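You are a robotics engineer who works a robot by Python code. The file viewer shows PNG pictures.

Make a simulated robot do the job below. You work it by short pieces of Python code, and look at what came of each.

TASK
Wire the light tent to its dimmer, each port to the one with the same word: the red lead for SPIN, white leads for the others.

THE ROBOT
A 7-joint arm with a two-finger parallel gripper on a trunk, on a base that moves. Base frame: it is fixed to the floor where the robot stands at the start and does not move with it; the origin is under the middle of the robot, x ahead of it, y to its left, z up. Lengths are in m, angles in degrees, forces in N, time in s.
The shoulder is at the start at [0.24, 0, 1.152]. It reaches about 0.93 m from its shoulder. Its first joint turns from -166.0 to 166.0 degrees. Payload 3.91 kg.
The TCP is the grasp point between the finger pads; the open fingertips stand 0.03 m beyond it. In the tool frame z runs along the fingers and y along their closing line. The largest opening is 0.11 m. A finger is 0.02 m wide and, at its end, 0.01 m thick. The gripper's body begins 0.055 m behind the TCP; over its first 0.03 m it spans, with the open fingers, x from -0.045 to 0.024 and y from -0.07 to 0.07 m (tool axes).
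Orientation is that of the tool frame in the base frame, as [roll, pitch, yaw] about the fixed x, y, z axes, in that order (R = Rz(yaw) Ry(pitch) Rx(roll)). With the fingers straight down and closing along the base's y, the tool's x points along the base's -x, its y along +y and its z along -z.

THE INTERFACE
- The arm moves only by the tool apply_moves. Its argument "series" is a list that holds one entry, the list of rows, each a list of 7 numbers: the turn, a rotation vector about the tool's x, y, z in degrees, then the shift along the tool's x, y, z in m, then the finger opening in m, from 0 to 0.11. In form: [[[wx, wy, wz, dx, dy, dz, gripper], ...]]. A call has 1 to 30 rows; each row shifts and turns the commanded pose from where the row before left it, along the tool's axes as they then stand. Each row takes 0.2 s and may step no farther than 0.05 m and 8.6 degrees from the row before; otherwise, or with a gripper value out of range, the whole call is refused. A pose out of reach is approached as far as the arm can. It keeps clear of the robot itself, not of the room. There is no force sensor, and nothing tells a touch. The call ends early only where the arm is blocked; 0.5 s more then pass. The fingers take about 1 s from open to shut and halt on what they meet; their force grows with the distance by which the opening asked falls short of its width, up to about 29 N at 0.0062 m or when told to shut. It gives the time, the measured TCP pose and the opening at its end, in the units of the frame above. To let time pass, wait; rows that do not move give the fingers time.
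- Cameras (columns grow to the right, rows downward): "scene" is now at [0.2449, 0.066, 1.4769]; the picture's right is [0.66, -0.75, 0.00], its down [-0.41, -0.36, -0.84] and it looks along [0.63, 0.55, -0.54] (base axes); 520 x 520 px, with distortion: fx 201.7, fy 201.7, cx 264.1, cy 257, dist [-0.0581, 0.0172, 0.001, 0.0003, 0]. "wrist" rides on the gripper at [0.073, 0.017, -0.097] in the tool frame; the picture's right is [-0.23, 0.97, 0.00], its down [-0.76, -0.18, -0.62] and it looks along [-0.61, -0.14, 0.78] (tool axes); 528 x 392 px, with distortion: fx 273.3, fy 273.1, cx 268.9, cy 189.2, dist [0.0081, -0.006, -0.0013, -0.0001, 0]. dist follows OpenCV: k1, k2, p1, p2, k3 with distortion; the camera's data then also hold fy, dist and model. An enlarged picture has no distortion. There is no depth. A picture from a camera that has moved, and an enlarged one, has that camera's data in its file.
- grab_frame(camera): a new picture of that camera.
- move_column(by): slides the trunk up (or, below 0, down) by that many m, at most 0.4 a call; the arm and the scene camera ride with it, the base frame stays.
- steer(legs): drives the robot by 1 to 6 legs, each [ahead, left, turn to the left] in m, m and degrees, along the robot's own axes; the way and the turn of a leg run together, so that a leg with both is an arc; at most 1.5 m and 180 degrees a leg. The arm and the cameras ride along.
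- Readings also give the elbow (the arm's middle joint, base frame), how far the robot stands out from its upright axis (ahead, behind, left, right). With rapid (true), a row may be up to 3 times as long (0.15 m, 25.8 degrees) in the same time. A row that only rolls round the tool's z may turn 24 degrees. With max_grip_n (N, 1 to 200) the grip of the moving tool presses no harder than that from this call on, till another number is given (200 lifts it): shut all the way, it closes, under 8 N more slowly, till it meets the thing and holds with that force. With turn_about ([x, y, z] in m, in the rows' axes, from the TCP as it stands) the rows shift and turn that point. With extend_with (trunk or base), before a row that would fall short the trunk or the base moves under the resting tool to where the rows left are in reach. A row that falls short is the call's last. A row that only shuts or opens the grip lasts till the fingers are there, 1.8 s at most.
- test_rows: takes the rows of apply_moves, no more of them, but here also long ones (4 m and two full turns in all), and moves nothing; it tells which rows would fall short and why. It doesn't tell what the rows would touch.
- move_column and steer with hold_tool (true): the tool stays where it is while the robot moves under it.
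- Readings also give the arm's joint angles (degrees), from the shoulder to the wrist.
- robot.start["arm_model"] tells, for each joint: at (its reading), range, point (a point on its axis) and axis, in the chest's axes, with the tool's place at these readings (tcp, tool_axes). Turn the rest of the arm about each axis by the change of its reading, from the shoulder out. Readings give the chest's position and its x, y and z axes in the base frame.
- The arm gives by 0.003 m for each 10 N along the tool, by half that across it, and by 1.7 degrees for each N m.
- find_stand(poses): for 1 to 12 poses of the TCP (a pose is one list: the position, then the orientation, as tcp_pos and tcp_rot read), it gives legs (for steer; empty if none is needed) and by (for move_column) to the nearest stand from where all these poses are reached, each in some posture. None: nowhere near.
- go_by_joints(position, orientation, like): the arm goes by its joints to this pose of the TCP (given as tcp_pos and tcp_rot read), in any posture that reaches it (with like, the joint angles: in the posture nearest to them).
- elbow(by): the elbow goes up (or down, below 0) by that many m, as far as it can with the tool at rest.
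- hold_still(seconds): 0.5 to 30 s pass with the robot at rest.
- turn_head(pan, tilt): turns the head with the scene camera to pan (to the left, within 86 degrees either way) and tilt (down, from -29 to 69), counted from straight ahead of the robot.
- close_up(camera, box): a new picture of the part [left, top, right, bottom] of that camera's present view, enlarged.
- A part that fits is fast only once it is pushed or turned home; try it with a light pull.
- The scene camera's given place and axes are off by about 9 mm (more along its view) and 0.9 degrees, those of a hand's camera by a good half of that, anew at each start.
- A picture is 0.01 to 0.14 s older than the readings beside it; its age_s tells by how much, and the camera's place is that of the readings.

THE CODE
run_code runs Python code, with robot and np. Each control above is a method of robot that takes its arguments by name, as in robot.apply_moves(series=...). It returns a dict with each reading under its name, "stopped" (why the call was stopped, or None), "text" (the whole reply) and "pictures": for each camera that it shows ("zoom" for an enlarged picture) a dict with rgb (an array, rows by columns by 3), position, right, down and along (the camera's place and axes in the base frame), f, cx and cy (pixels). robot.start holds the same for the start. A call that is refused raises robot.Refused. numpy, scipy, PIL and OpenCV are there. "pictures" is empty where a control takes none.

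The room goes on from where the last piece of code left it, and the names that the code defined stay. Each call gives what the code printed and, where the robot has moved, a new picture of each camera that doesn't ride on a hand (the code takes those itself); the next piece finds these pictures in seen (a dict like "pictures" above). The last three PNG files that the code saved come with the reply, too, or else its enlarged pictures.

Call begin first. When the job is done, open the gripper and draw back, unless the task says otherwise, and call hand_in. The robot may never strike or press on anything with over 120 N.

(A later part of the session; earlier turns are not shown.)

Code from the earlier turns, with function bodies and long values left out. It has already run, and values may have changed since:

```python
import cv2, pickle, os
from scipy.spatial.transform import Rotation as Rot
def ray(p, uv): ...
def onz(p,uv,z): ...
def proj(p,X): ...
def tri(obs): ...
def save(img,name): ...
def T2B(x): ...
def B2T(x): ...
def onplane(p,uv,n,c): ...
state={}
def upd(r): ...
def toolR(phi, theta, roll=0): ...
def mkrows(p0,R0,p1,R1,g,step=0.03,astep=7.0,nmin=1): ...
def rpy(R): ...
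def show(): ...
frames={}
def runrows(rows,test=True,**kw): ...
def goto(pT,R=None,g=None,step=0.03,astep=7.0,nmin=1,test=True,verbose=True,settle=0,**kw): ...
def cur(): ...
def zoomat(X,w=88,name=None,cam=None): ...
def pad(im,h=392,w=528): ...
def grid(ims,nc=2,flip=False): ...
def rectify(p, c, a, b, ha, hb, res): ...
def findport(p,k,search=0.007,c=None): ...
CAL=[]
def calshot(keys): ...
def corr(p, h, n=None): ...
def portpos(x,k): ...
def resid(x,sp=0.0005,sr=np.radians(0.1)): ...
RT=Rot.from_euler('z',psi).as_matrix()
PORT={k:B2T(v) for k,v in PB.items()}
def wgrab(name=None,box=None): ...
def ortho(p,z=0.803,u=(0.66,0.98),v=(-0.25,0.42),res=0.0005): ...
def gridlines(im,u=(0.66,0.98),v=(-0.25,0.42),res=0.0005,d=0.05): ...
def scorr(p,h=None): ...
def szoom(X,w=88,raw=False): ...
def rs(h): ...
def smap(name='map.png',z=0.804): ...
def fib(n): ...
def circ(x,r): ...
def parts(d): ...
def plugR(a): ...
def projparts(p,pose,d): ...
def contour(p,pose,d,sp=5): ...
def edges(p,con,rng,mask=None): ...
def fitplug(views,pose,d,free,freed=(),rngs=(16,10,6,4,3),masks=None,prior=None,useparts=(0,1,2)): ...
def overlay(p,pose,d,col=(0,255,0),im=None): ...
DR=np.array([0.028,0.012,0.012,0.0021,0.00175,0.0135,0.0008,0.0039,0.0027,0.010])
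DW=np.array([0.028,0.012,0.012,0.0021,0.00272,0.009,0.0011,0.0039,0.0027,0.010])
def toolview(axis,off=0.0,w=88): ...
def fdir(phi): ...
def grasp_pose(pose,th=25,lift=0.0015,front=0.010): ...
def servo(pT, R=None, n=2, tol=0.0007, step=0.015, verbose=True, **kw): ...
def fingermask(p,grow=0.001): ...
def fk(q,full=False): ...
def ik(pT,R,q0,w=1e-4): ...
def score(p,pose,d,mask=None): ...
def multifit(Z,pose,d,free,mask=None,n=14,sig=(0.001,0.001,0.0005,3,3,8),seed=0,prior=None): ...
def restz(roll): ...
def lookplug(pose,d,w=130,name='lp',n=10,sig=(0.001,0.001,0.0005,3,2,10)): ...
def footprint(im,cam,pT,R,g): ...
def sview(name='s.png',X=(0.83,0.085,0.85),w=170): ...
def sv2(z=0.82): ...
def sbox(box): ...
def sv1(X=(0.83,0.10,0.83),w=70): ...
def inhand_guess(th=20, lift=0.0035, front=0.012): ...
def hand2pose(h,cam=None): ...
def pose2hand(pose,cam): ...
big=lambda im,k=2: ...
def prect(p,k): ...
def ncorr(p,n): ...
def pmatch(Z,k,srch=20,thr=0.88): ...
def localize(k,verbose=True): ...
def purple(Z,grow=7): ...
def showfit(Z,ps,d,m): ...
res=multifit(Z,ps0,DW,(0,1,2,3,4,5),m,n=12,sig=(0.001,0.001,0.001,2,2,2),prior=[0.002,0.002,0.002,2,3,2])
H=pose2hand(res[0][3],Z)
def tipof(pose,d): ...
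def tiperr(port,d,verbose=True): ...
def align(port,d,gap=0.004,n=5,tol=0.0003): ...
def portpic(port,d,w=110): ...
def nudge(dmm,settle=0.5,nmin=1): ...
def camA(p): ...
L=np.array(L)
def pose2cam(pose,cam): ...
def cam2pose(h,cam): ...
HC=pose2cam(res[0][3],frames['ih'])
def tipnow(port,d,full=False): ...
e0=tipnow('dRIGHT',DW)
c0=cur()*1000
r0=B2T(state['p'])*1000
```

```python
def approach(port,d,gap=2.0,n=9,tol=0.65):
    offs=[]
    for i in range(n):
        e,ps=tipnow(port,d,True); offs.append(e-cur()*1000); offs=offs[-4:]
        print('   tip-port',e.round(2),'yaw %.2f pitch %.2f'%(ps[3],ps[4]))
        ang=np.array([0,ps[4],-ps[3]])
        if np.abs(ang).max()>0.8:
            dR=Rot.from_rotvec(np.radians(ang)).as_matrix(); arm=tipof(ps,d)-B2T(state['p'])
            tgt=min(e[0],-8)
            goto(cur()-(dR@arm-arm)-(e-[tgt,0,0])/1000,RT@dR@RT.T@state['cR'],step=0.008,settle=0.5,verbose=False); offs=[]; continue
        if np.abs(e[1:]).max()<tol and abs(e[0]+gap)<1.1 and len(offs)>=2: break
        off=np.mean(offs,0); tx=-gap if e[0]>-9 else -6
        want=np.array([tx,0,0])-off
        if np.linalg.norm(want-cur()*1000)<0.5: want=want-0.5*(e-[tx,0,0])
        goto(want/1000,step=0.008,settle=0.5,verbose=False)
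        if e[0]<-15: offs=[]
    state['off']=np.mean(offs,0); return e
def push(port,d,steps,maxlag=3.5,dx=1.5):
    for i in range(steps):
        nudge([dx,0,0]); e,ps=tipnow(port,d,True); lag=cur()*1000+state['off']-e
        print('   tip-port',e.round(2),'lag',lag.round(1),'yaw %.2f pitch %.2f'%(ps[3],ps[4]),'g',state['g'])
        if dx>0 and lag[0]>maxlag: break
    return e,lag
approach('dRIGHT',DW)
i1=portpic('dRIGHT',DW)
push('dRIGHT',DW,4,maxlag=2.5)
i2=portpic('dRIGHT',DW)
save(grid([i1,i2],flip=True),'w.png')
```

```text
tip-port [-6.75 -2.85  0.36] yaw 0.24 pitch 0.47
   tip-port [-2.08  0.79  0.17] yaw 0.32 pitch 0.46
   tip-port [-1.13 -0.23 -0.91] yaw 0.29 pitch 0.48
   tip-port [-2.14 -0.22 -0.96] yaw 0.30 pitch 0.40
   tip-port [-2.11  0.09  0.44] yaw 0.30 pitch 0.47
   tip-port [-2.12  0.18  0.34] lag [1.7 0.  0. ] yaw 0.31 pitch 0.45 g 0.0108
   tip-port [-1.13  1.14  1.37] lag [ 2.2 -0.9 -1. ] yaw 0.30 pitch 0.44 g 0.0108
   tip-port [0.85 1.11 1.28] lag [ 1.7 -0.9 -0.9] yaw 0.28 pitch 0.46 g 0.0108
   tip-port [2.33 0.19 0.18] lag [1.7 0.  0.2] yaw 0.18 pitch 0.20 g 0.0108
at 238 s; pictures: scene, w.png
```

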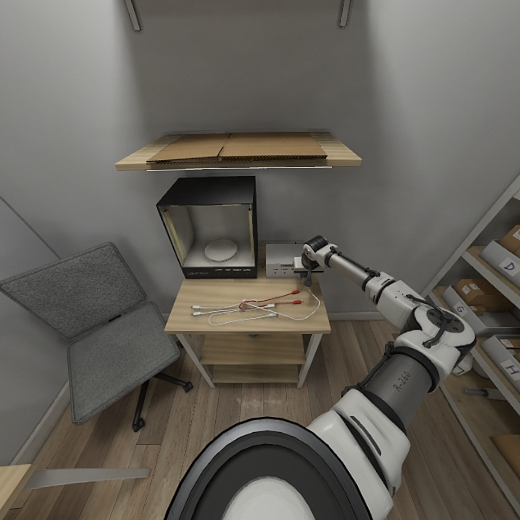

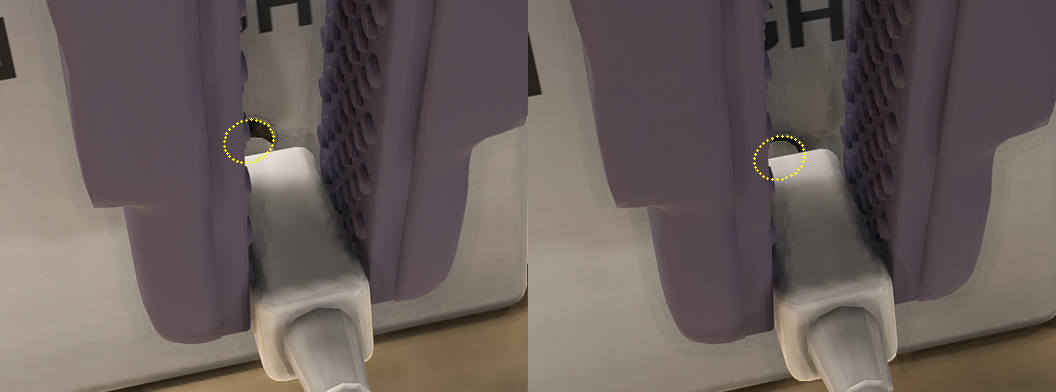

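```python
push('dRIGHT',DW,8,maxlag=5.0)
i2=portpic('dRIGHT',DW)
save(grid([i1,i2],flip=True),'w.png')
```

```text
tip-port [3.33 0.15 0.19] lag [2.2 0.  0.2] yaw 0.28 pitch 0.16 g 0.0108
   tip-port [4.3  0.07 0.2 ] lag [2.8 0.1 0.2] yaw 0.38 pitch 0.10 g 0.0108
   tip-port [5.07 0.07 0.19] lag [3.5 0.1 0.2] yaw 0.26 pitch -0.04 g 0.0108
   tip-port [5.86 0.06 0.22] lag [4.2 0.1 0.1] yaw 0.22 pitch -0.27 g 0.0108
   tip-port [8.33 0.07 0.18] lag [3.3 0.1 0.2] yaw 0.20 pitch 0.01 g 0.0108
   tip-port [9.58 0.06 0.13] lag [3.5 0.1 0.2] yaw 0.21 pitch -0.04 g 0.0108
   tip-port [10.26  0.08  0.08] lag [4.3 0.1 0.3] yaw 0.20 pitch -0.17 g 0.0108
   tip-port [10.31  0.06  0.03] lag [5.8 0.1 0.3] yaw 0.11 pitch -0.39 g 0.0108
at 246 s; pictures: scene, w.png
```

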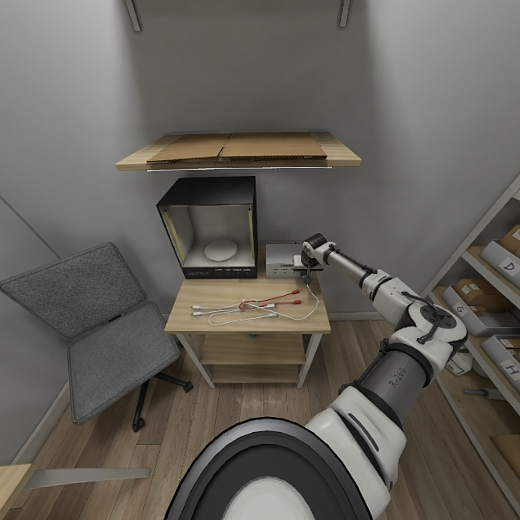

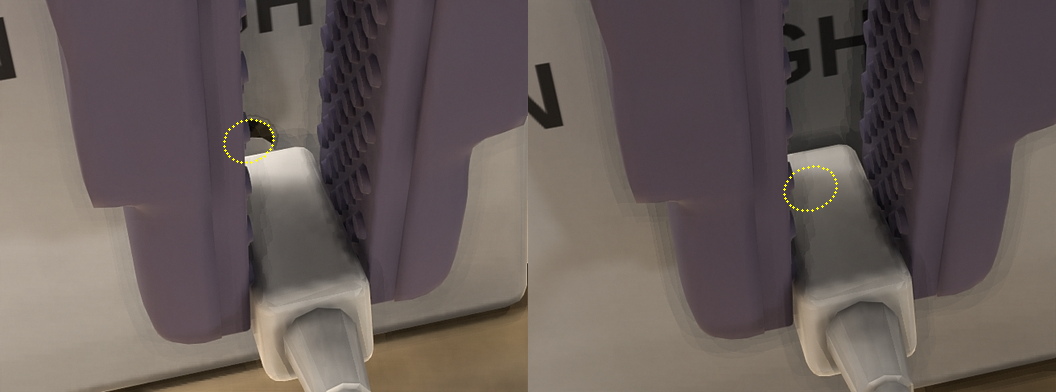

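```python
push('dRIGHT',DW,6,dx=-1.0)
i2=portpic('dRIGHT',DW)
save(grid([i1,i2],flip=True),'w.png')
```

```text
tip-port [10.35  0.08  0.02] lag [4.7 0.1 0.3] yaw 0.20 pitch -0.41 g 0.0108
   tip-port [10.31  0.07  0.  ] lag [3.8 0.1 0.4] yaw 0.20 pitch -0.26 g 0.0108
   tip-port [10.19  0.04  0.13] lag [2.9 0.2 0.2] yaw 0.15 pitch -0.13 g 0.0108
   tip-port [10.33  0.07  0.1 ] lag [1.7 0.1 0.3] yaw 0.12 pitch 0.21 g 0.0108
   tip-port [10.39  0.1   0.1 ] lag [0.7 0.1 0.3] yaw 0.14 pitch 0.39 g 0.0108
   tip-port [10.27  0.06  0.15] lag [-0.2  0.1  0.2] yaw 0.10 pitch 0.52 g 0.0108
at 251 s; pictures: scene, w.png
```

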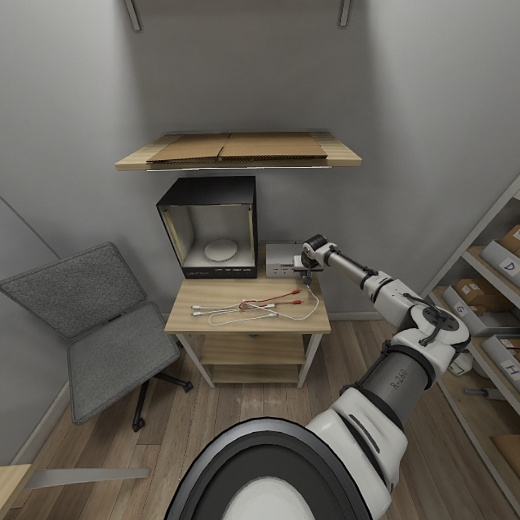

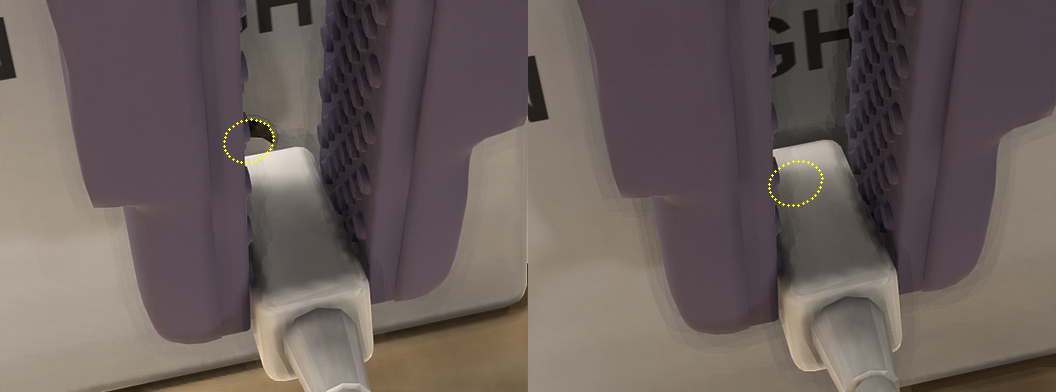

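```python
push('dRIGHT',DW,1,dx=-1.0)
push('dRIGHT',DW,1,dx=2.5,maxlag=9)
def grip(g,**kw):
    r=upd(robot.apply_moves(series=[[[0,0,0,0,0,0,g]]],**kw)); state['gc']=g; upd(robot.hold_still(seconds=0.5)); print('grip',state['g'])
grip(0.026)
goto(cur()+[-0.012,0,0.03],step=0.008)
goto(cur()+[-0.04,0.0,0.02],step=0.012,settle=0.5)
Z=zoomat(PORT['dRIGHT']-[0.014,0,0],w=110)
pp=np.r_[PORT['dRIGHT']-[0.014,0,0],0,0,0]
save(grid([wgrab()['rgb'],Z['rgb']],flip=True),'w.png')
```

```text
tip-port [10.26  0.07  0.19] lag [-1.2  0.1  0.2] yaw 0.12 pitch 0.79 g 0.0108
   tip-port [10.33  0.08  0.08] lag [1.2 0.1 0.3] yaw 0.13 pitch 0.30 g 0.0108
grip 0.026
t 255.8 T [ 0.9206 -0.1414  0.9008] phi 0.06 th 20.80 roll -0.09 g 0.026 q [63.0, 86.0, -96.7, 92.1, 74.7, -65.5, 32.4] elb [ 0.52 -0.29  1.14] stop None
   err mm [1.1 0.4 1.9]
t 257.5 T [ 0.8803 -0.1423  0.9196] phi 0.06 th 20.80 roll -0.09 g 0.026 q [69.0, 87.3, -95.5, 101.5, 74.4, -67.8, 35.3] elb [ 0.49 -0.31  1.14] stop None
   err mm [ 0.8 -0.6  0.7]
at 257 s; pictures: scene, w.png
```

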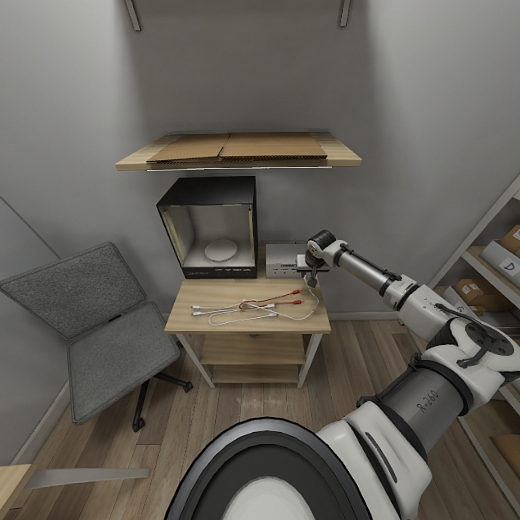

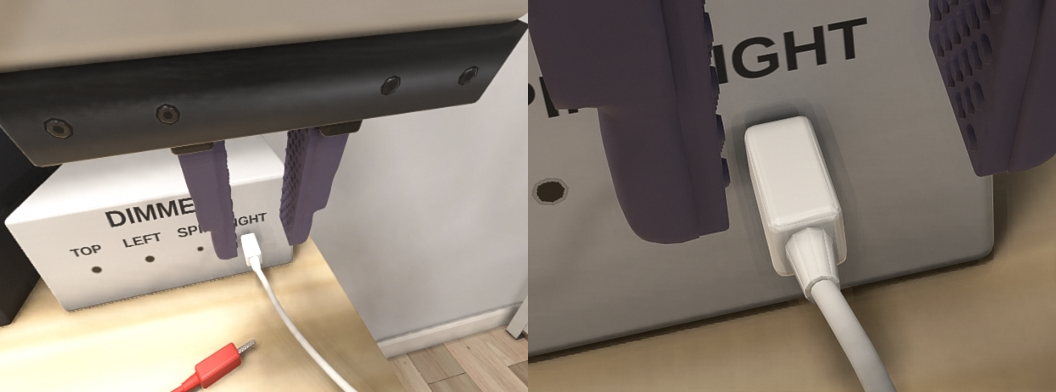

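```python
def seat(port,d,w=100,n=None):
    if n is None: n,_=localize(port[0])
    pp=np.r_[PORT[port]-[0.014,0,0],0,0,0]
    Z=ncorr(zoomat(pp[:3],w=w),n); m=purple(Z)
    res=multifit(Z,pp,d,(0,1,2,3,4,5),m,n=8,sig=(0.001,0.0002,0.0002,1,1,15),prior=[0.005,0.0001,0.0001,0.5,0.5,100])
    ps=res[0][3]; print(port,'gap mm %.2f'%((PORT[port][0]-0.014-ps[0])*1000),((ps[:3]-pp[:3])*1000).round(2),ps[3:].round(1),'res %.2f'%res[0][1])
    return overlay(Z,ps,d)
i1=seat('dRIGHT',DW)
goto([0.82,-0.05,0.96],toolR(0,15),g=0.06)
goto([0.80,0.09,0.91],toolR(0,5),settle=0.5)
K1=zoomat([0.82,0.085,0.815],w=170,name='k1')
goto([0.80,0.05,0.90],toolR(80,20),settle=0.5)
K2=zoomat([0.82,0.085,0.815],w=170,name='k2')
save(grid([i1,wgrab()['rgb'],K1['rgb'],K2['rgb']],flip=True),'w.png')
```

```text
loc n=17 med res 0.09 px  rot [-0.03 -0.24 -0.06] shift mm [ 0.24  0.75 -1.06]
dRIGHT gap mm -0.84 [0.84 0.19 0.09] [-0.  -1.8 -0.8] res 0.17
t 258.8 T [ 0.8197 -0.0518  0.9649] phi 0.00 th 15.00 roll -0.00 g 0.0599 q [66.0, 93.2, -90.8, 114.8, 81.1, -78.2, 50.0] elb [ 0.5  -0.3   1.18] stop None
   err mm [-0.3 -1.8  4.9]
t 261.1 T [0.801  0.0901 0.9098] phi -0.27 th 4.80 roll 0.30 g 0.0599 q [46.4, 89.0, -95.9, 111.0, 82.6, -82.5, 65.2] elb [ 0.6  -0.22  1.15] stop None
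   err mm [ 1.   0.1 -0.2]
t 264.4 T [0.8009 0.0477 0.9021] phi 79.87 th 20.20 roll 0.19 g 0.0599 q [60.2, 82.0, -94.3, 110.1, 91.5, -71.4, -31.4] elb [ 0.53 -0.27  1.11] stop None
   err mm [ 0.9 -2.3  2.1]
at 264 s; pictures: scene, w.png
```

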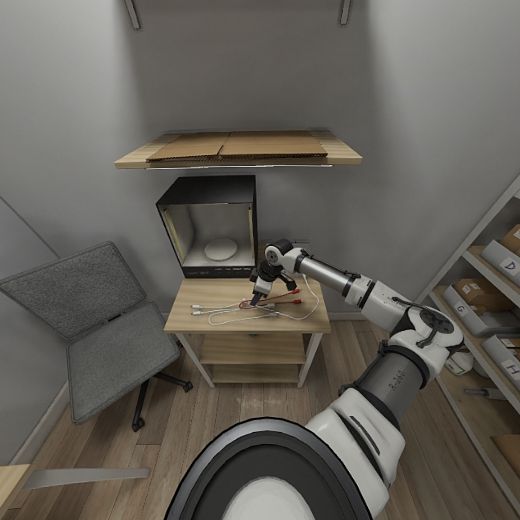

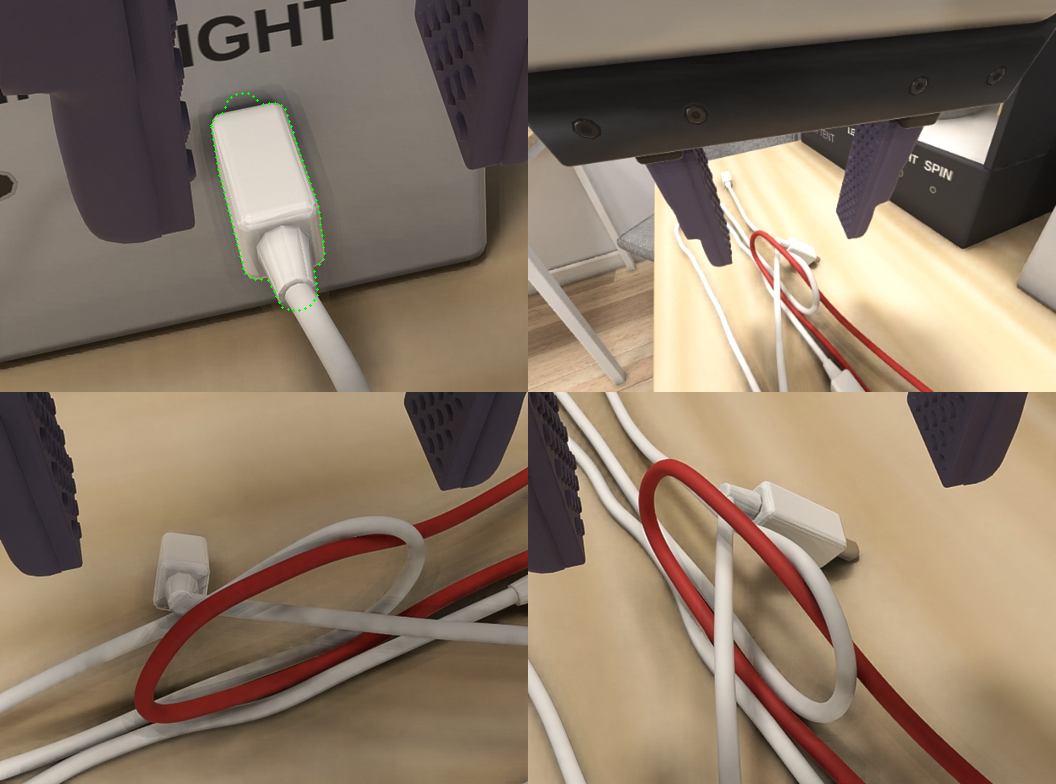

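```python
fl=lambda x,y:(527-x,392-y)
X1,e=tri([(K1,fl(179,599-392)),(K2,fl(727-528,490-392))]); print('boot end',B2T(X1),e)
X2,e=tri([(K1,fl(184,534-392)),(K2,fl(843-528,526-392))]); print('front top',B2T(X2),e)
bo=B2T(X1); ft=B2T(X2); ax=ft-bo; print(ax,np.linalg.norm(ax))
yaw=np.degrees(np.arctan2(ax[1],ax[0])); pit=np.degrees(np.arcsin(ax[2]/np.linalg.norm(ax)))-9
g0=np.r_[bo+0.024*plugR([yaw,pit,0])[:,0],yaw,pit,0]; print(g0)
best=[]
for rl in(-20,-10,0,10,20):
    g0[5]=rl; ps,_,e,c=fitplug([K1,K2],g0,DW,range(6),rngs=(12,8,5,3)); best.append((score(K1,ps,DW)+score(K2,ps,DW),ps)); print(ps,e,c,best[-1][0])
B1=max(best,key=lambda a:a[0])[1]
save(grid([overlay(K1,B1,DW),overlay(K2,B1,DW)],flip=True),'w.png')
```

```text
boot end [0.8124 0.1054 0.8329] [array([0.9, 2.4]), array([ 1.6, -1.6])]
front top [0.8415 0.1008 0.8125] [array([0.6, 1.6]), array([ 1.2, -1.3])]
[ 0.0291 -0.0046 -0.0204] 0.03579680413952463
[  0.8296   0.1027   0.8163  -9.0207 -43.6732   0.    ]
[  0.8285   0.1032   0.817   -6.0841 -43.2356  14.0204] 0.4378485119975801 108 0.2220419
[  0.8286   0.1032   0.817   -5.9151 -43.3421  13.9344] 0.47058814603725524 107 0.22256447
[  0.8286   0.1032   0.8169  -5.9061 -43.3616  14.1491] 0.5012132608431388 108 0.22338122
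[  0.8286   0.1032   0.817   -6.0834 -43.2372  14.1155] 0.46134033343028513 108 0.22229752
[  0.8286   0.1032   0.817   -6.0578 -43.2463  14.1545] 0.47351633173150925 108 0.2223846
at 264 s; pictures: w.png
```

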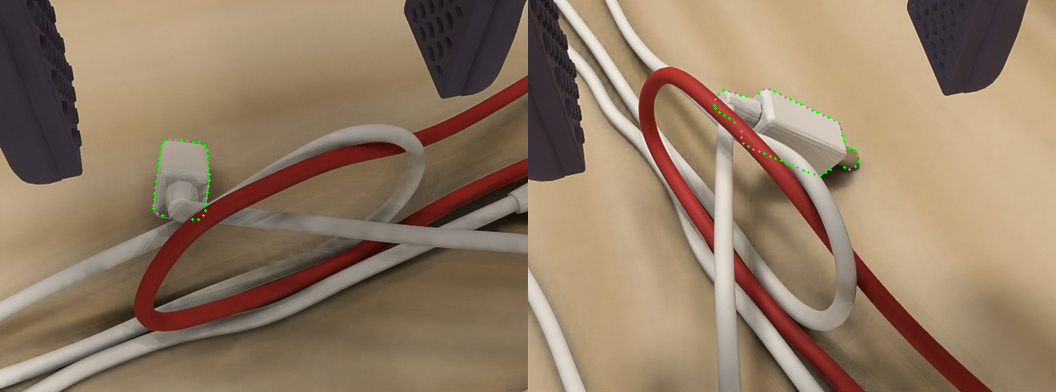

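```python
def grasp6(pose,th=25,below=0.0045,front=0.010,useroll=True):
    t=np.radians(th); Rp=plugR([pose[3],pose[4],pose[5] if useroll else 0])
    loc=np.array([front-(0.01*np.cos(t)+0.03*np.sin(t)),0,-below+0.01*np.sin(t)+0.03*np.cos(t)])
    return pose[:3]+Rp@loc, RT@Rp@RT.T@toolR(0,th)
def fingerbox(im,cam,pT,R,g,col=(255,0,255)):
    for sg in(-1,1):
        P=np.array([[xx,sg*yy,zz] for zz in(0.03,0.0) for xx,yy in((-0.01,g/2),(0.01,g/2),(0.01,g/2+0.011),(-0.01,g/2+0.011))])
        q=np.round(proj(cam,T2B(pT)+P@R.T)).astype(np.int32)
        cv2.polylines(im,[q[:4]],True,col,2); 
        for i in range(4): cv2.line(im,tuple(map(int,q[i])),tuple(map(int,q[i+4])),col,1)
    return im
def tricurve(pa,uva,pb,curve):
    # point uva in view a against a polyline in view b
    best=None; curve=np.array(curve,float)
    for i in range(len(curve)-1):
        for t in np.linspace(0,1,40):
            X,e=tri([(pa,uva),(pb,curve[i]*(1-t)+curve[i+1]*t)]); s=np.abs(e).sum()
            if best is None or s<best[0]: best=(s,B2T(X))
    return best
redK2=[fl(x-528,y) for x,y in[(670,74),(700,88),(740,125),(790,180),(830,245),(870,295)]]
AK2=[fl(x-528,y) for x,y in[(775,140),(805,170),(832,205),(845,255),(845,300)]]
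for uv in[(215,213),(250,192),(290,170),(330,157)]: print('red',tricurve(K1,fl(*uv),K2,redK2))
for uv in[(250,180),(290,155),(330,134),(370,130)]: print('A',tricurve(K1,fl(*uv),K2,AK2))
p,R=grasp6(B1,below=0.006); print(p)
for sg in(-1,1): print(B2T(T2B(p)+np.array([[xx,sg*yy,0.03] for xx in(-.01,.01) for yy in(0.011,0.022)])@R.T))
save(grid([fingerbox(K1['rgb'].copy(),K1,p,R,0.022),fingerbox(K2['rgb'].copy(),K2,p,R,0.022)],flip=True),'w.png')
```

```text
red (np.float64(0.2), array([0.7998, 0.0988, 0.8495]))
red (np.float64(0.2), array([0.8009, 0.0915, 0.8525]))
red (np.float64(0.2), array([0.8039, 0.0826, 0.8521]))
red (np.float64(0.2), array([0.7983, 0.0766, 0.8635]))
A (np.float64(0.30000000000000004), array([0.8311, 0.0857, 0.8037]))
A (np.float64(0.2), array([0.8213, 0.0778, 0.8284]))
A (np.float64(4.7), array([0.8122, 0.0715, 0.848 ]))
A (np.float64(0.2), array([0.8186, 0.0597, 0.8362]))
[0.8363 0.0962 0.8429]
[[0.8344 0.0913 0.8099]
 [0.8315 0.0808 0.8079]
 [0.816  0.0953 0.8163]
 [0.813  0.0848 0.8144]]
[[0.8403 0.1121 0.8138]
 [0.8433 0.1225 0.8157]
 [0.8218 0.1161 0.8203]
 [0.8248 0.1265 0.8222]]
at 264 s; pictures: w.png
```

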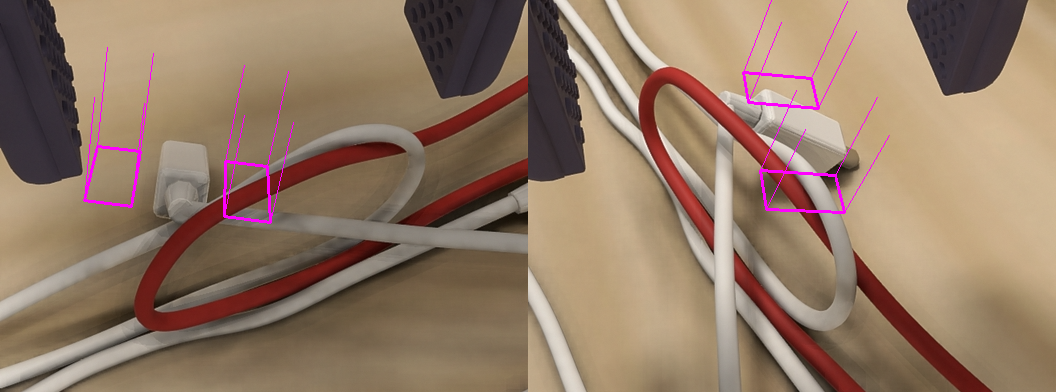

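```python
p,R=grasp6(B1,th=33,below=0.006,front=0.0105,useroll=False); print(p)
print('wrist centre',B2T(T2B(p)-0.205*R[:,2]))
goto([0.80,0.09,0.91],toolR(0,0),g=0.024)
servo(p+[0.010,0,0.035],R)
Z=zoomat(B1[:3],w=150,name='lp'); m=purple(Z)
ps,_,e,c=fitplug([Z],B1,DW,range(6),rngs=(14,8,5,3),masks=[m],prior=[0.001,0.002,0.0005,5,2,10]); print(ps,e,c)
im=fingerbox(overlay(Z,ps,DW),Z,*grasp6(ps,th=33,below=0.006,front=0.0105,useroll=False),0.024)
save(big(im),'w.png')
```

```text
[0.8351 0.1025 0.8446]
wrist centre [0.8718 0.0987 1.0463]
t 267.2 T [0.8005 0.0901 0.9137] phi 0.10 th -0.40 roll 0.00 g 0.0239 q [44.8, 90.8, -96.3, 107.5, 89.1, -83.9, 62.3] elb [ 0.6  -0.21  1.16] stop None
   err mm [0.5 0.1 3.7]
t 270.7 T [0.844  0.1023 0.8814] phi -5.58 th -10.50 roll -0.10 g 0.0239 q [35.4, 85.8, -97.4, 87.6, 95.0, -88.2, 57.5] elb [ 0.64 -0.17  1.13] stop None
   to target mm [ 1.1  0.2 -1.8]
[  0.8272   0.104    0.8171  -6.2645 -42.8387  14.2313] 0.15813303846061913 81
at 271 s; pictures: scene, w.png
```

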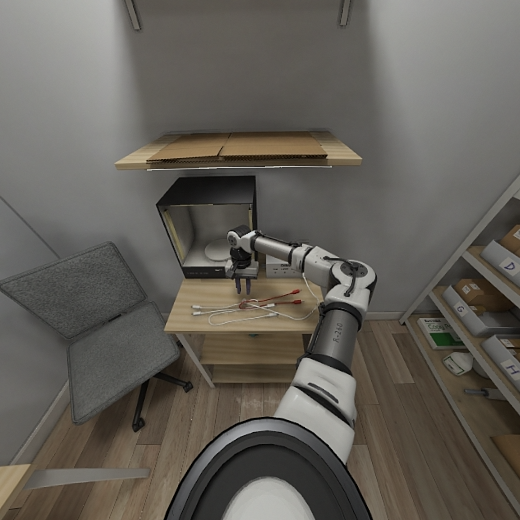

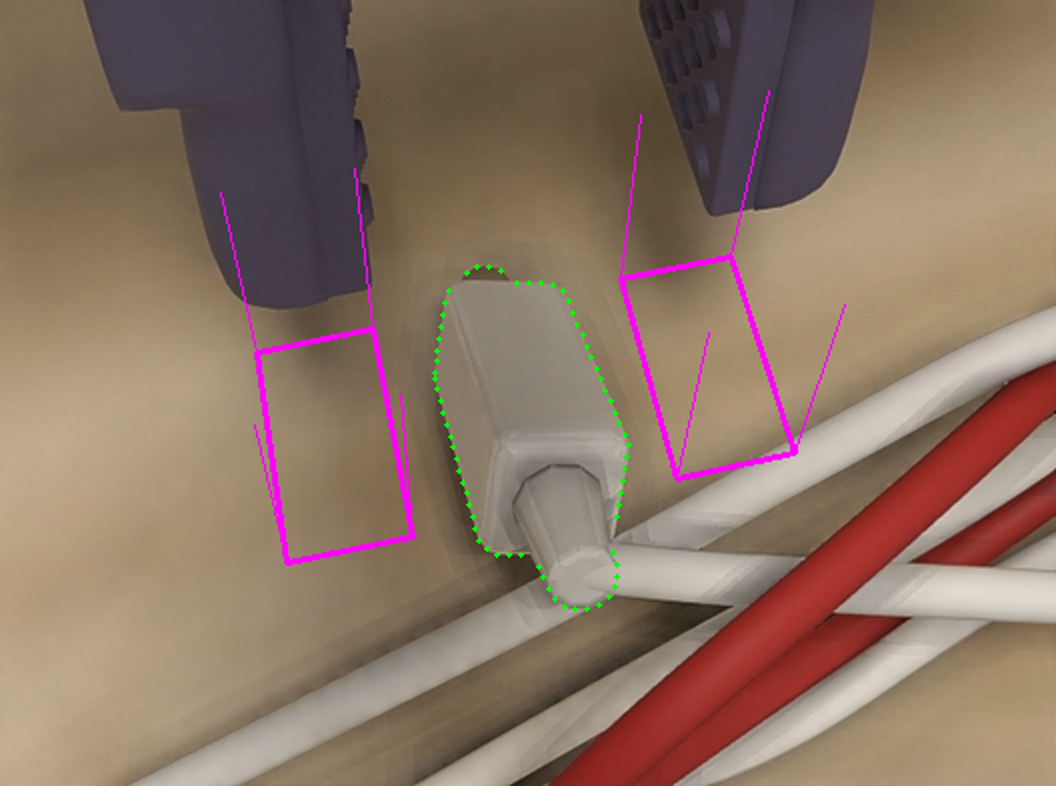

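```python
B1=ps.copy(); p,R=grasp6(B1,th=33,below=0.006,front=0.0105,useroll=False)
tr=np.array([0.0003,0.0,-0.001])   # usual read-minus-aim offset, reversed
goto(p+tr+[0.006,0,0.012],R,step=0.006)
goto(p+tr+[0.004,0,0.001],R,step=0.004)
goto(p+tr,R,step=0.002,settle=0.5)
a=zoomat(B1[:3],w=130)
grip(0.0,max_grip_n=28)
b=zoomat(B1[:3],w=130)
save(grid([a['rgb'],b['rgb']],flip=True),'w.png')
```

```text
t 271.8 T [0.8386 0.1019 0.8586] phi -6.10 th -10.00 roll -0.00 g 0.0239 q [35.9, 83.9, -98.8, 88.2, 92.7, -86.4, 58.4] elb [ 0.64 -0.16  1.12] stop None
   err mm [-1.1 -1.5  2.8]
t 272.7 T [0.8391 0.1014 0.848 ] phi -6.10 th -9.90 roll -0.00 g 0.0239 q [35.9, 82.9, -99.4, 88.2, 91.7, -85.7, 58.4] elb [ 0.63 -0.16  1.11] stop None
   err mm [ 1.4 -1.9  3.2]
t 274.1 T [0.8347 0.1031 0.846 ] phi -6.10 th -9.90 roll -0.00 g 0.0239 q [36.2, 82.7, -99.6, 89.0, 91.4, -85.6, 58.9] elb [ 0.63 -0.17  1.11] stop None
   err mm [ 1.  -0.2  2.2]
grip 0.0109
at 275 s; pictures: scene, w.png
```

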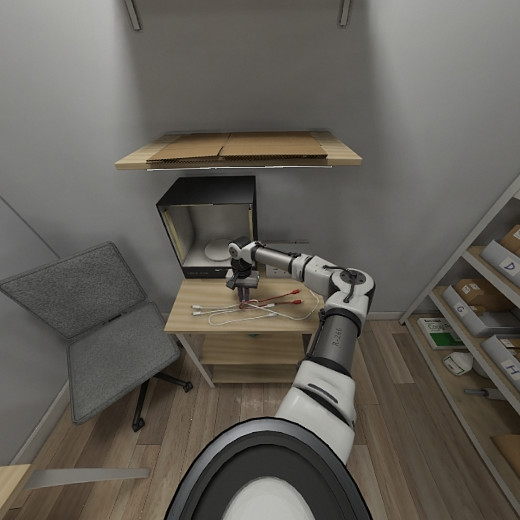

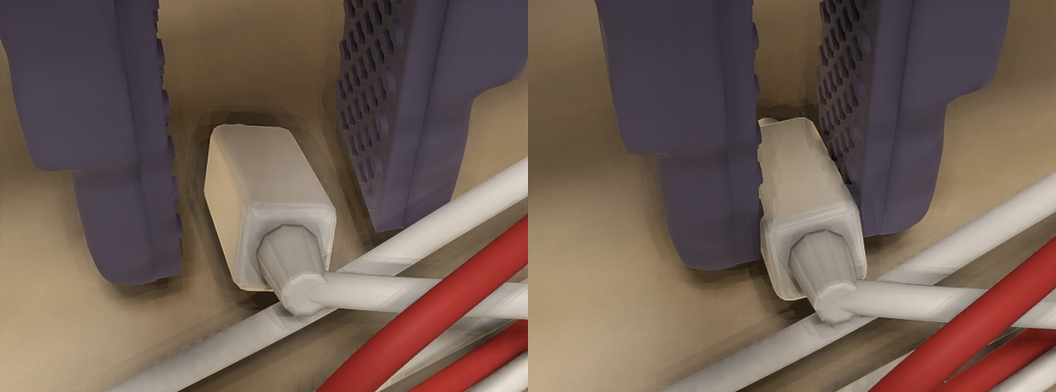

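```python
def inhand(d,guess_tool,w=120,prior=(0.002,0.002,0.002,2,3,2),n=12):
    W=wgrab(); ps0=hand2pose(guess_tool,W)
    Z=zoomat(ps0[:3]-[0.002,0,0],w=w,name='ih',cam=W); m=purple(Z)
    ps0=hand2pose(guess_tool,Z)
    res=multifit(Z,ps0,d,range(6),m,n=n,sig=(0.001,0.001,0.001,2,2,2),prior=list(prior))
    for r_ in res[:3]: print('  ',round(float(r_[0]),4),round(r_[1],2),r_[2],r_[3])
    print('   guess',ps0,' tool frame',pose2hand(res[0][3],Z)[0])
    return res[0][3],Z,showfit(Z,res[0][3],d,m)
def guess_from(pose,p,R):
    Rt=RT.T@R; return Rt.T@(pose[:3]-p), Rt.T@plugR([pose[3],pose[4],0])
H=guess_from(B1,p+[0,0,0.001],R)
goto(cur()+[0.012,0,0.018],toolR(-3,3),step=0.005,astep=3)
goto([0.865,0.125,0.875],toolR(0,33),step=0.005,astep=3)
goto([0.89,0.1375,0.87],step=0.005,settle=0.5)
ps,Z,im=inhand(DW,H); save(big(im),'z.png'); save(sv2(),'s.png')
```

```text
t 276.8 T [0.8478 0.1004 0.8643] phi -2.79 th 2.80 roll 0.20 g 0.0109 q [39.4, 86.0, -99.9, 97.6, 82.2, -79.3, 62.1] elb [ 0.62 -0.18  1.13] stop None
   err mm [ 2.1 -3.   2.5]
t 279.5 T [0.8656 0.124  0.8788] phi 0.27 th 32.70 roll 0.42 g 0.0108 q [42.3, 86.5, -105.1, 112.8, 47.6, -69.4, 81.4] elb [ 0.61 -0.2   1.14] stop None
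   err mm [ 0.6 -1.   3.8]
t 281.6 T [0.8897 0.1365 0.872 ] phi 0.17 th 32.70 roll 0.42 g 0.0108 q [38.6, 86.4, -104.8, 107.1, 49.1, -67.8, 80.0] elb [ 0.63 -0.18  1.13] stop None
   err mm [-0.3 -1.   2. ]
   0.1245 0.14 64 [ 0.904   0.1369  0.846  -0.0019  1.6792 -1.6403]
   0.1244 0.18 63 [ 0.9041  0.1369  0.8458  0.1081  2.0697 -1.5953]
   0.1243 0.18 63 [ 0.9041  0.1369  0.8458  0.1081  2.0781 -1.4774]
   guess [ 0.9045  0.1367  0.8466  0.1723 -0.299   0.4208]  tool frame [0.0021 0.0002 0.0296]
at 282 s; pictures: scene, z.png, s.png
```

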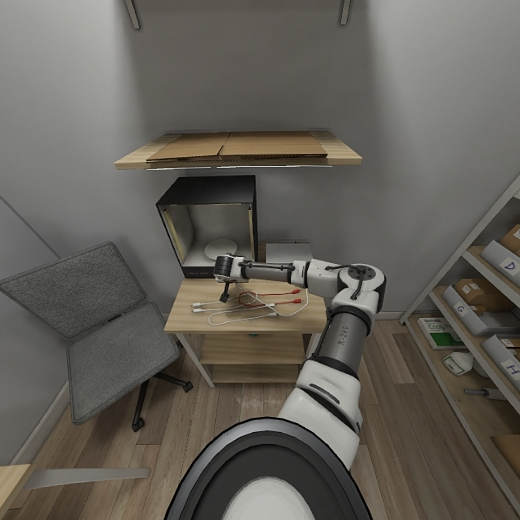

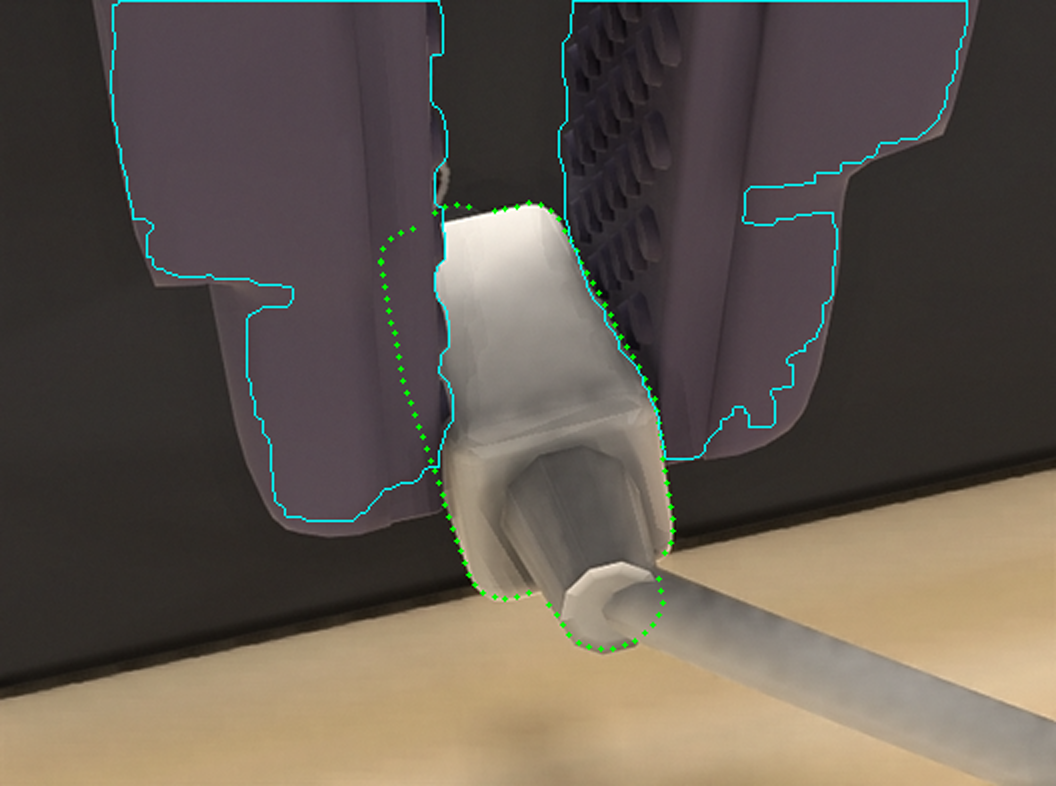

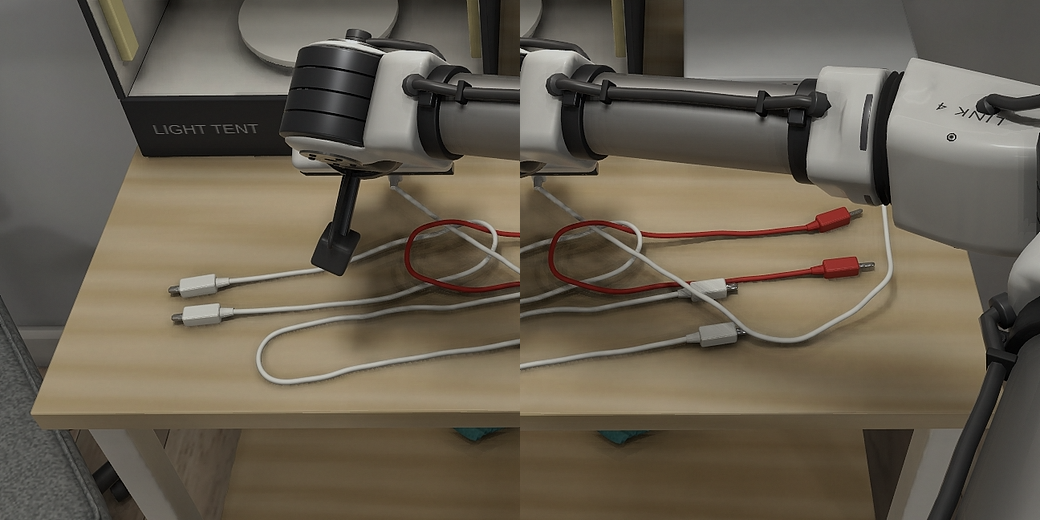

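```python
HC=pose2cam(ps,Z); H=pose2hand(ps,Z)
def portpic(port,d,w=110):
    n,Wc=localize(port[0],False); ps=cam2pose(HC,Wc); Zc=ncorr(zoomat(ps[:3]+[0.006,0,0],w=w,cam=Wc),n)
    im=overlay(Zc,ps,d); r_=0.00325 if 'SPIN' not in port else 0.00225
    for q in proj(Zc,T2B(PORT[port]+circ(0,r_))): cv2.circle(im,(int(round(q[0])),int(round(q[1]))),1,(255,255,0),-1)
    return im
localize('t')
approach('tRIGHT',DW)
i1=portpic('tRIGHT',DW)
push('tRIGHT',DW,4,maxlag=2.5)
i2=portpic('tRIGHT',DW)
save(grid([i1,i2],flip=True),'w.png')
```

```text
loc n=10 med res 0.07 px  rot [0.01 0.01 0.01] shift mm [ 0.8   0.14 -0.2 ]
   tip-port [-27.66  -0.47   6.78] yaw 0.01 pitch 1.68
   tip-port [-27.58   0.34   0.62] yaw 0.08 pitch 0.19
   tip-port [-5.94  0.26 -0.39] yaw -0.01 pitch 0.32
   tip-port [-2.31 -0.36 -0.5 ] yaw 0.01 pitch 0.24
   tip-port [-1.1   0.03  0.17] lag [ 0.4 -0.2 -0.4] yaw 0.08 pitch 0.28 g 0.0108
   tip-port [-0.32  0.03  0.12] lag [ 1.2 -0.2 -0.4] yaw 0.06 pitch 0.34 g 0.0108
   tip-port [0.83 0.01 0.16] lag [ 1.5 -0.2 -0.4] yaw 0.18 pitch 0.27 g 0.0108
   tip-port [1.71 0.07 0.16] lag [ 2.1 -0.2 -0.4] yaw 0.04 pitch 0.27 g 0.0108
at 289 s; pictures: scene, w.png
```

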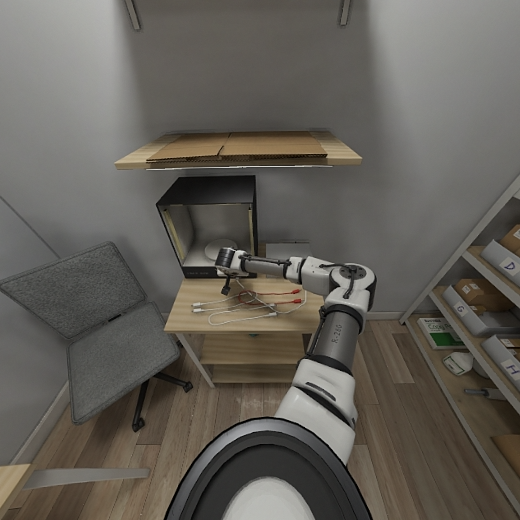

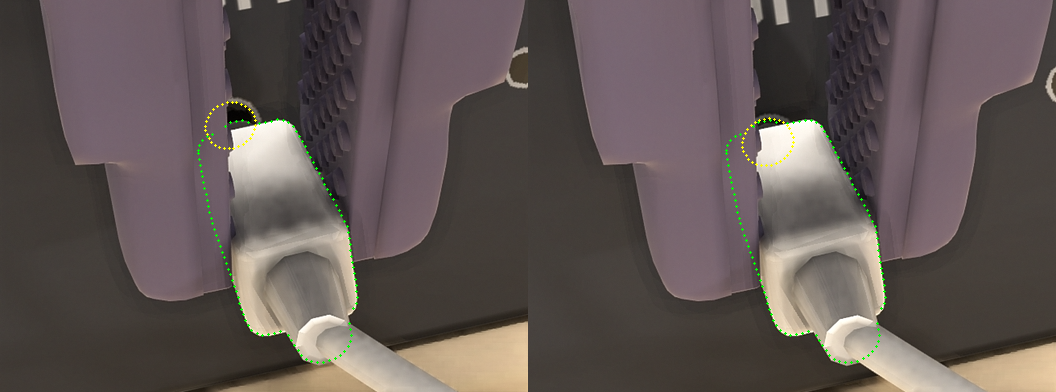

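```python
def push(port,d,steps,maxlag=3.5,dx=1.5,seatstop=True):
    last=None
    for i in range(steps):
        nudge([dx,0,0]); n,Wc=localize(port[0],False); ps=cam2pose(HC,Wc); e=(tipof(ps,d)-PORT[port])*1000; lag=cur()*1000+state['off']-e
        print('   tip-port',e.round(2),'lag',lag.round(1),'yaw %.2f pitch %.2f'%(ps[3],ps[4]),'g',state['g'],'panel shift',(-B2T(n[3:])*1000).round(1))
        if dx>0 and lag[0]>maxlag: break
        if dx>0 and seatstop and last is not None and e[0]>d[5]*1000-1 and e[0]-last<0.2 and lag[0]>3.8: break
        last=e[0]
    return e,lag
push('tRIGHT',DW,9,maxlag=5.5)
i2=portpic('tRIGHT',DW)
save(grid([i1,i2],flip=True),'w.png')
```

```text
tip-port [2.78 0.06 0.17] lag [ 2.6 -0.2 -0.4] yaw 0.05 pitch 0.09 g 0.0108 panel shift [1.  0.9 0.5]
   tip-port [3.55 0.09 0.2 ] lag [ 3.3 -0.3 -0.5] yaw -0.06 pitch -0.17 g 0.0108 panel shift [ 0.2  1.1 -0.9]
   tip-port [4.04 0.08 0.21] lag [ 4.3 -0.3 -0.5] yaw -0.34 pitch -0.45 g 0.0108 panel shift [-1.  -0.9 -0.1]
   tip-port [6.97 0.1  0.23] lag [ 2.9 -0.3 -0.5] yaw -0.30 pitch -0.16 g 0.0108 panel shift [ 0.1 -0.8 -1.3]
   tip-port [7.74 0.06 0.23] lag [ 3.6 -0.2 -0.5] yaw -0.13 pitch -0.18 g 0.0108 panel shift [ 1.3 -0.1  0.3]
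   tip-port [8.59 0.05 0.2 ] lag [ 4.3 -0.2 -0.5] yaw -0.17 pitch -0.39 g 0.0108 panel shift [-0.1 -0.9  0.9]
   tip-port [8.59 0.05 0.21] lag [ 5.8 -0.2 -0.5] yaw -0.08 pitch -0.46 g 0.0108 panel shift [-0.1 -0.9  0.9]
at 296 s; pictures: scene, w.png
```

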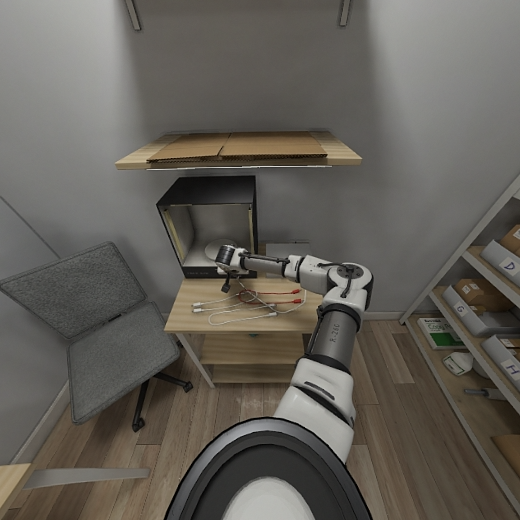

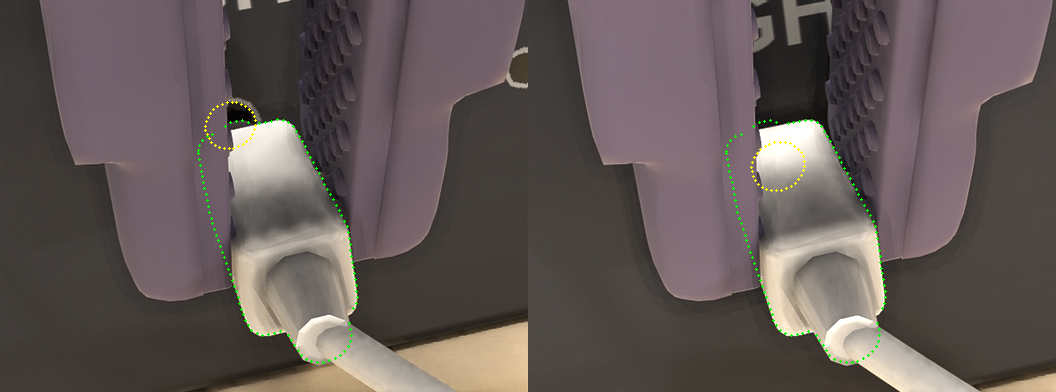

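```python
def pulltest(port,d,lag_now,neutral=0.5):
    push(port,d,1,dx=-(lag_now-neutral),seatstop=False)
    e,lag=push(port,d,2,dx=-1.0,seatstop=False)
    push(port,d,1,dx=2.5,maxlag=9)
def release(back=0.04):
    grip(0.026)
    goto(cur()+[-0.012,0,0.03],step=0.008,verbose=False)
    goto(cur()+[-back,0.0,0.02],toolR(0,22),step=0.012,settle=0.5)
def parkarm():
    goto([0.80,cur()[1]*0.5-0.05,1.0],toolR(0,15),verbose=False); goto([0.70,-0.24,1.05],toolR(0,5),settle=0.5)
pulltest('tRIGHT',DW,5.8)
release()
i1=seat('tRIGHT',DW); save(grid([wgrab()['rgb'],i1],flip=True),'w.png')
parkarm(); a,b=smap()
```

```text
tip-port [8.47 0.04 0.3 ] lag [ 0.6 -0.2 -0.6] yaw -0.04 pitch 0.36 g 0.0108 panel shift [ 0.1 -0.6 -0.6]
   tip-port [8.47 0.04 0.29] lag [-0.4 -0.2 -0.5] yaw -0.03 pitch 0.46 g 0.0108 panel shift [ 0.1 -0.6 -0.6]
   tip-port [8.49 0.01 0.32] lag [-1.4 -0.2 -0.6] yaw -0.01 pitch 0.64 g 0.0108 panel shift [1.1 0.1 0.4]
   tip-port [ 8.44 -0.01  0.27] lag [ 1.1 -0.2 -0.5] yaw -0.01 pitch 0.54 g 0.0108 panel shift [-1.7  0.4 -0.2]
grip 0.0256
t 304.2 T [0.8755 0.137  0.9159] phi -0.04 th 21.90 roll -0.09 g 0.0256 q [38.4, 88.1, -96.8, 105.5, 65.6, -76.0, 70.9] elb [ 0.63 -0.18  1.15] stop None
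   err mm [-0.4 -0.3  1.8]
   loc n=13 med res 0.08 px  rot [ 0.06 -0.03 -0.02] shift mm [ 0.23 -1.14  0.39]
tRIGHT gap mm 0.31 [-0.31 -0.02  0.02] [ 0.2  1.1 -0.3] res 0.08
t 308.9 T [ 0.7013 -0.2421  1.0517] phi 0.22 th 4.70 roll 0.20 g 0.0256 q [92.5, 94.1, -77.7, 113.3, 97.3, -95.0, 21.5] elb [ 0.34 -0.34  1.19] stop None
   err mm [ 1.3 -2.1  1.7]
at 309 s; pictures: scene, w.png, map.png
```

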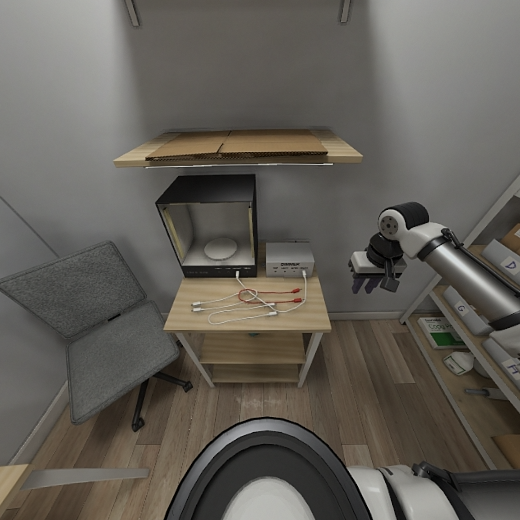

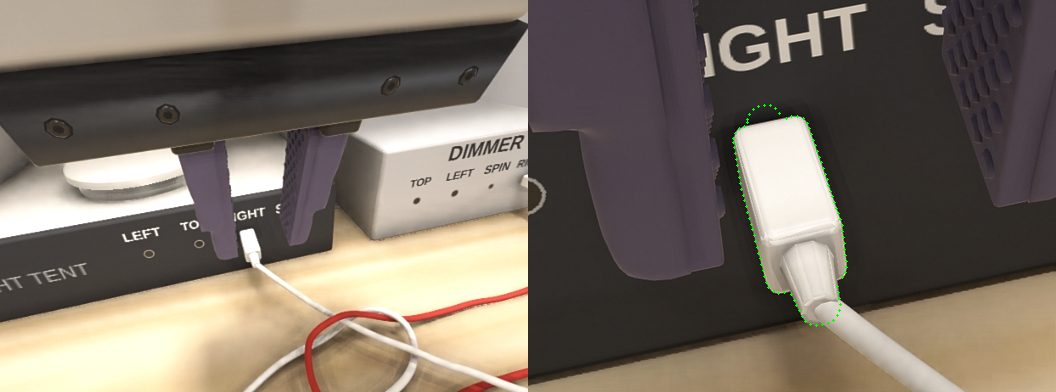

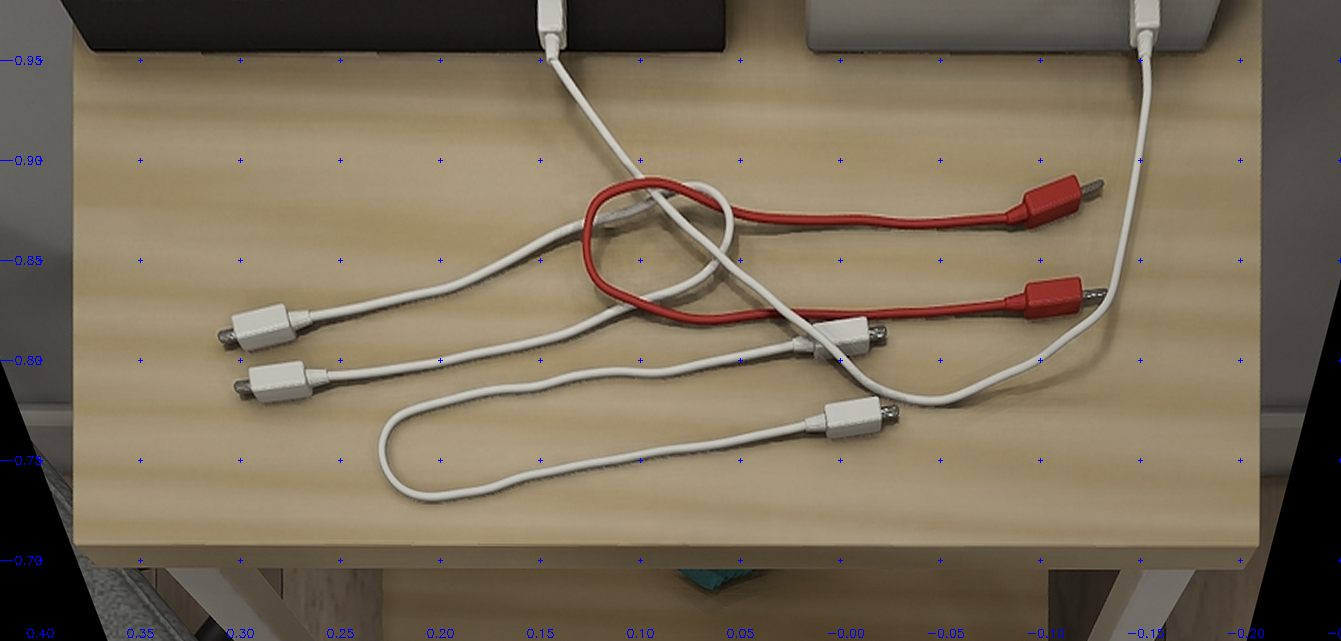

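```python
def hover(pose,d,th=25,g=0.024,h=0.035,via=None):
    p,R=grasp_pose(pose,th=th)
    goto(np.r_[p[:2],0.95] if via is None else via,R,g=g,verbose=False)
    goto(p+[0,0,h],R,step=0.015,settle=0.5)
    ps,im=lookplug(pose,d,w=150,sig=(0.002,0.002,0.0005,4,2,10))
    p,R=grasp_pose(ps,th=th)
    return ps,footprint(im,frames['lp'],p,R,g)
R1,im=hover(np.array([0.878,-0.106,0.806,-67,0,0]),DR,via=[0.84,-0.10,0.96])
save(grid([wgrab()['rgb'],im],flip=True),'w.png')
```

```text
t 313.6 T [ 0.8742 -0.0972  0.8691] phi -66.90 th 24.80 roll -0.00 g 0.024 q [52.7, 87.2, -101.1, 98.3, 62.7, -89.7, 115.1] elb [ 0.57 -0.25  1.12] stop None
   err mm [ 0.8 -2.   1.2]
plug [  0.876   -0.1026   0.8063 -69.4179  -2.2042  -2.7041] res 0.43 n 116 score 0.172
at 314 s; pictures: scene, w.png
```

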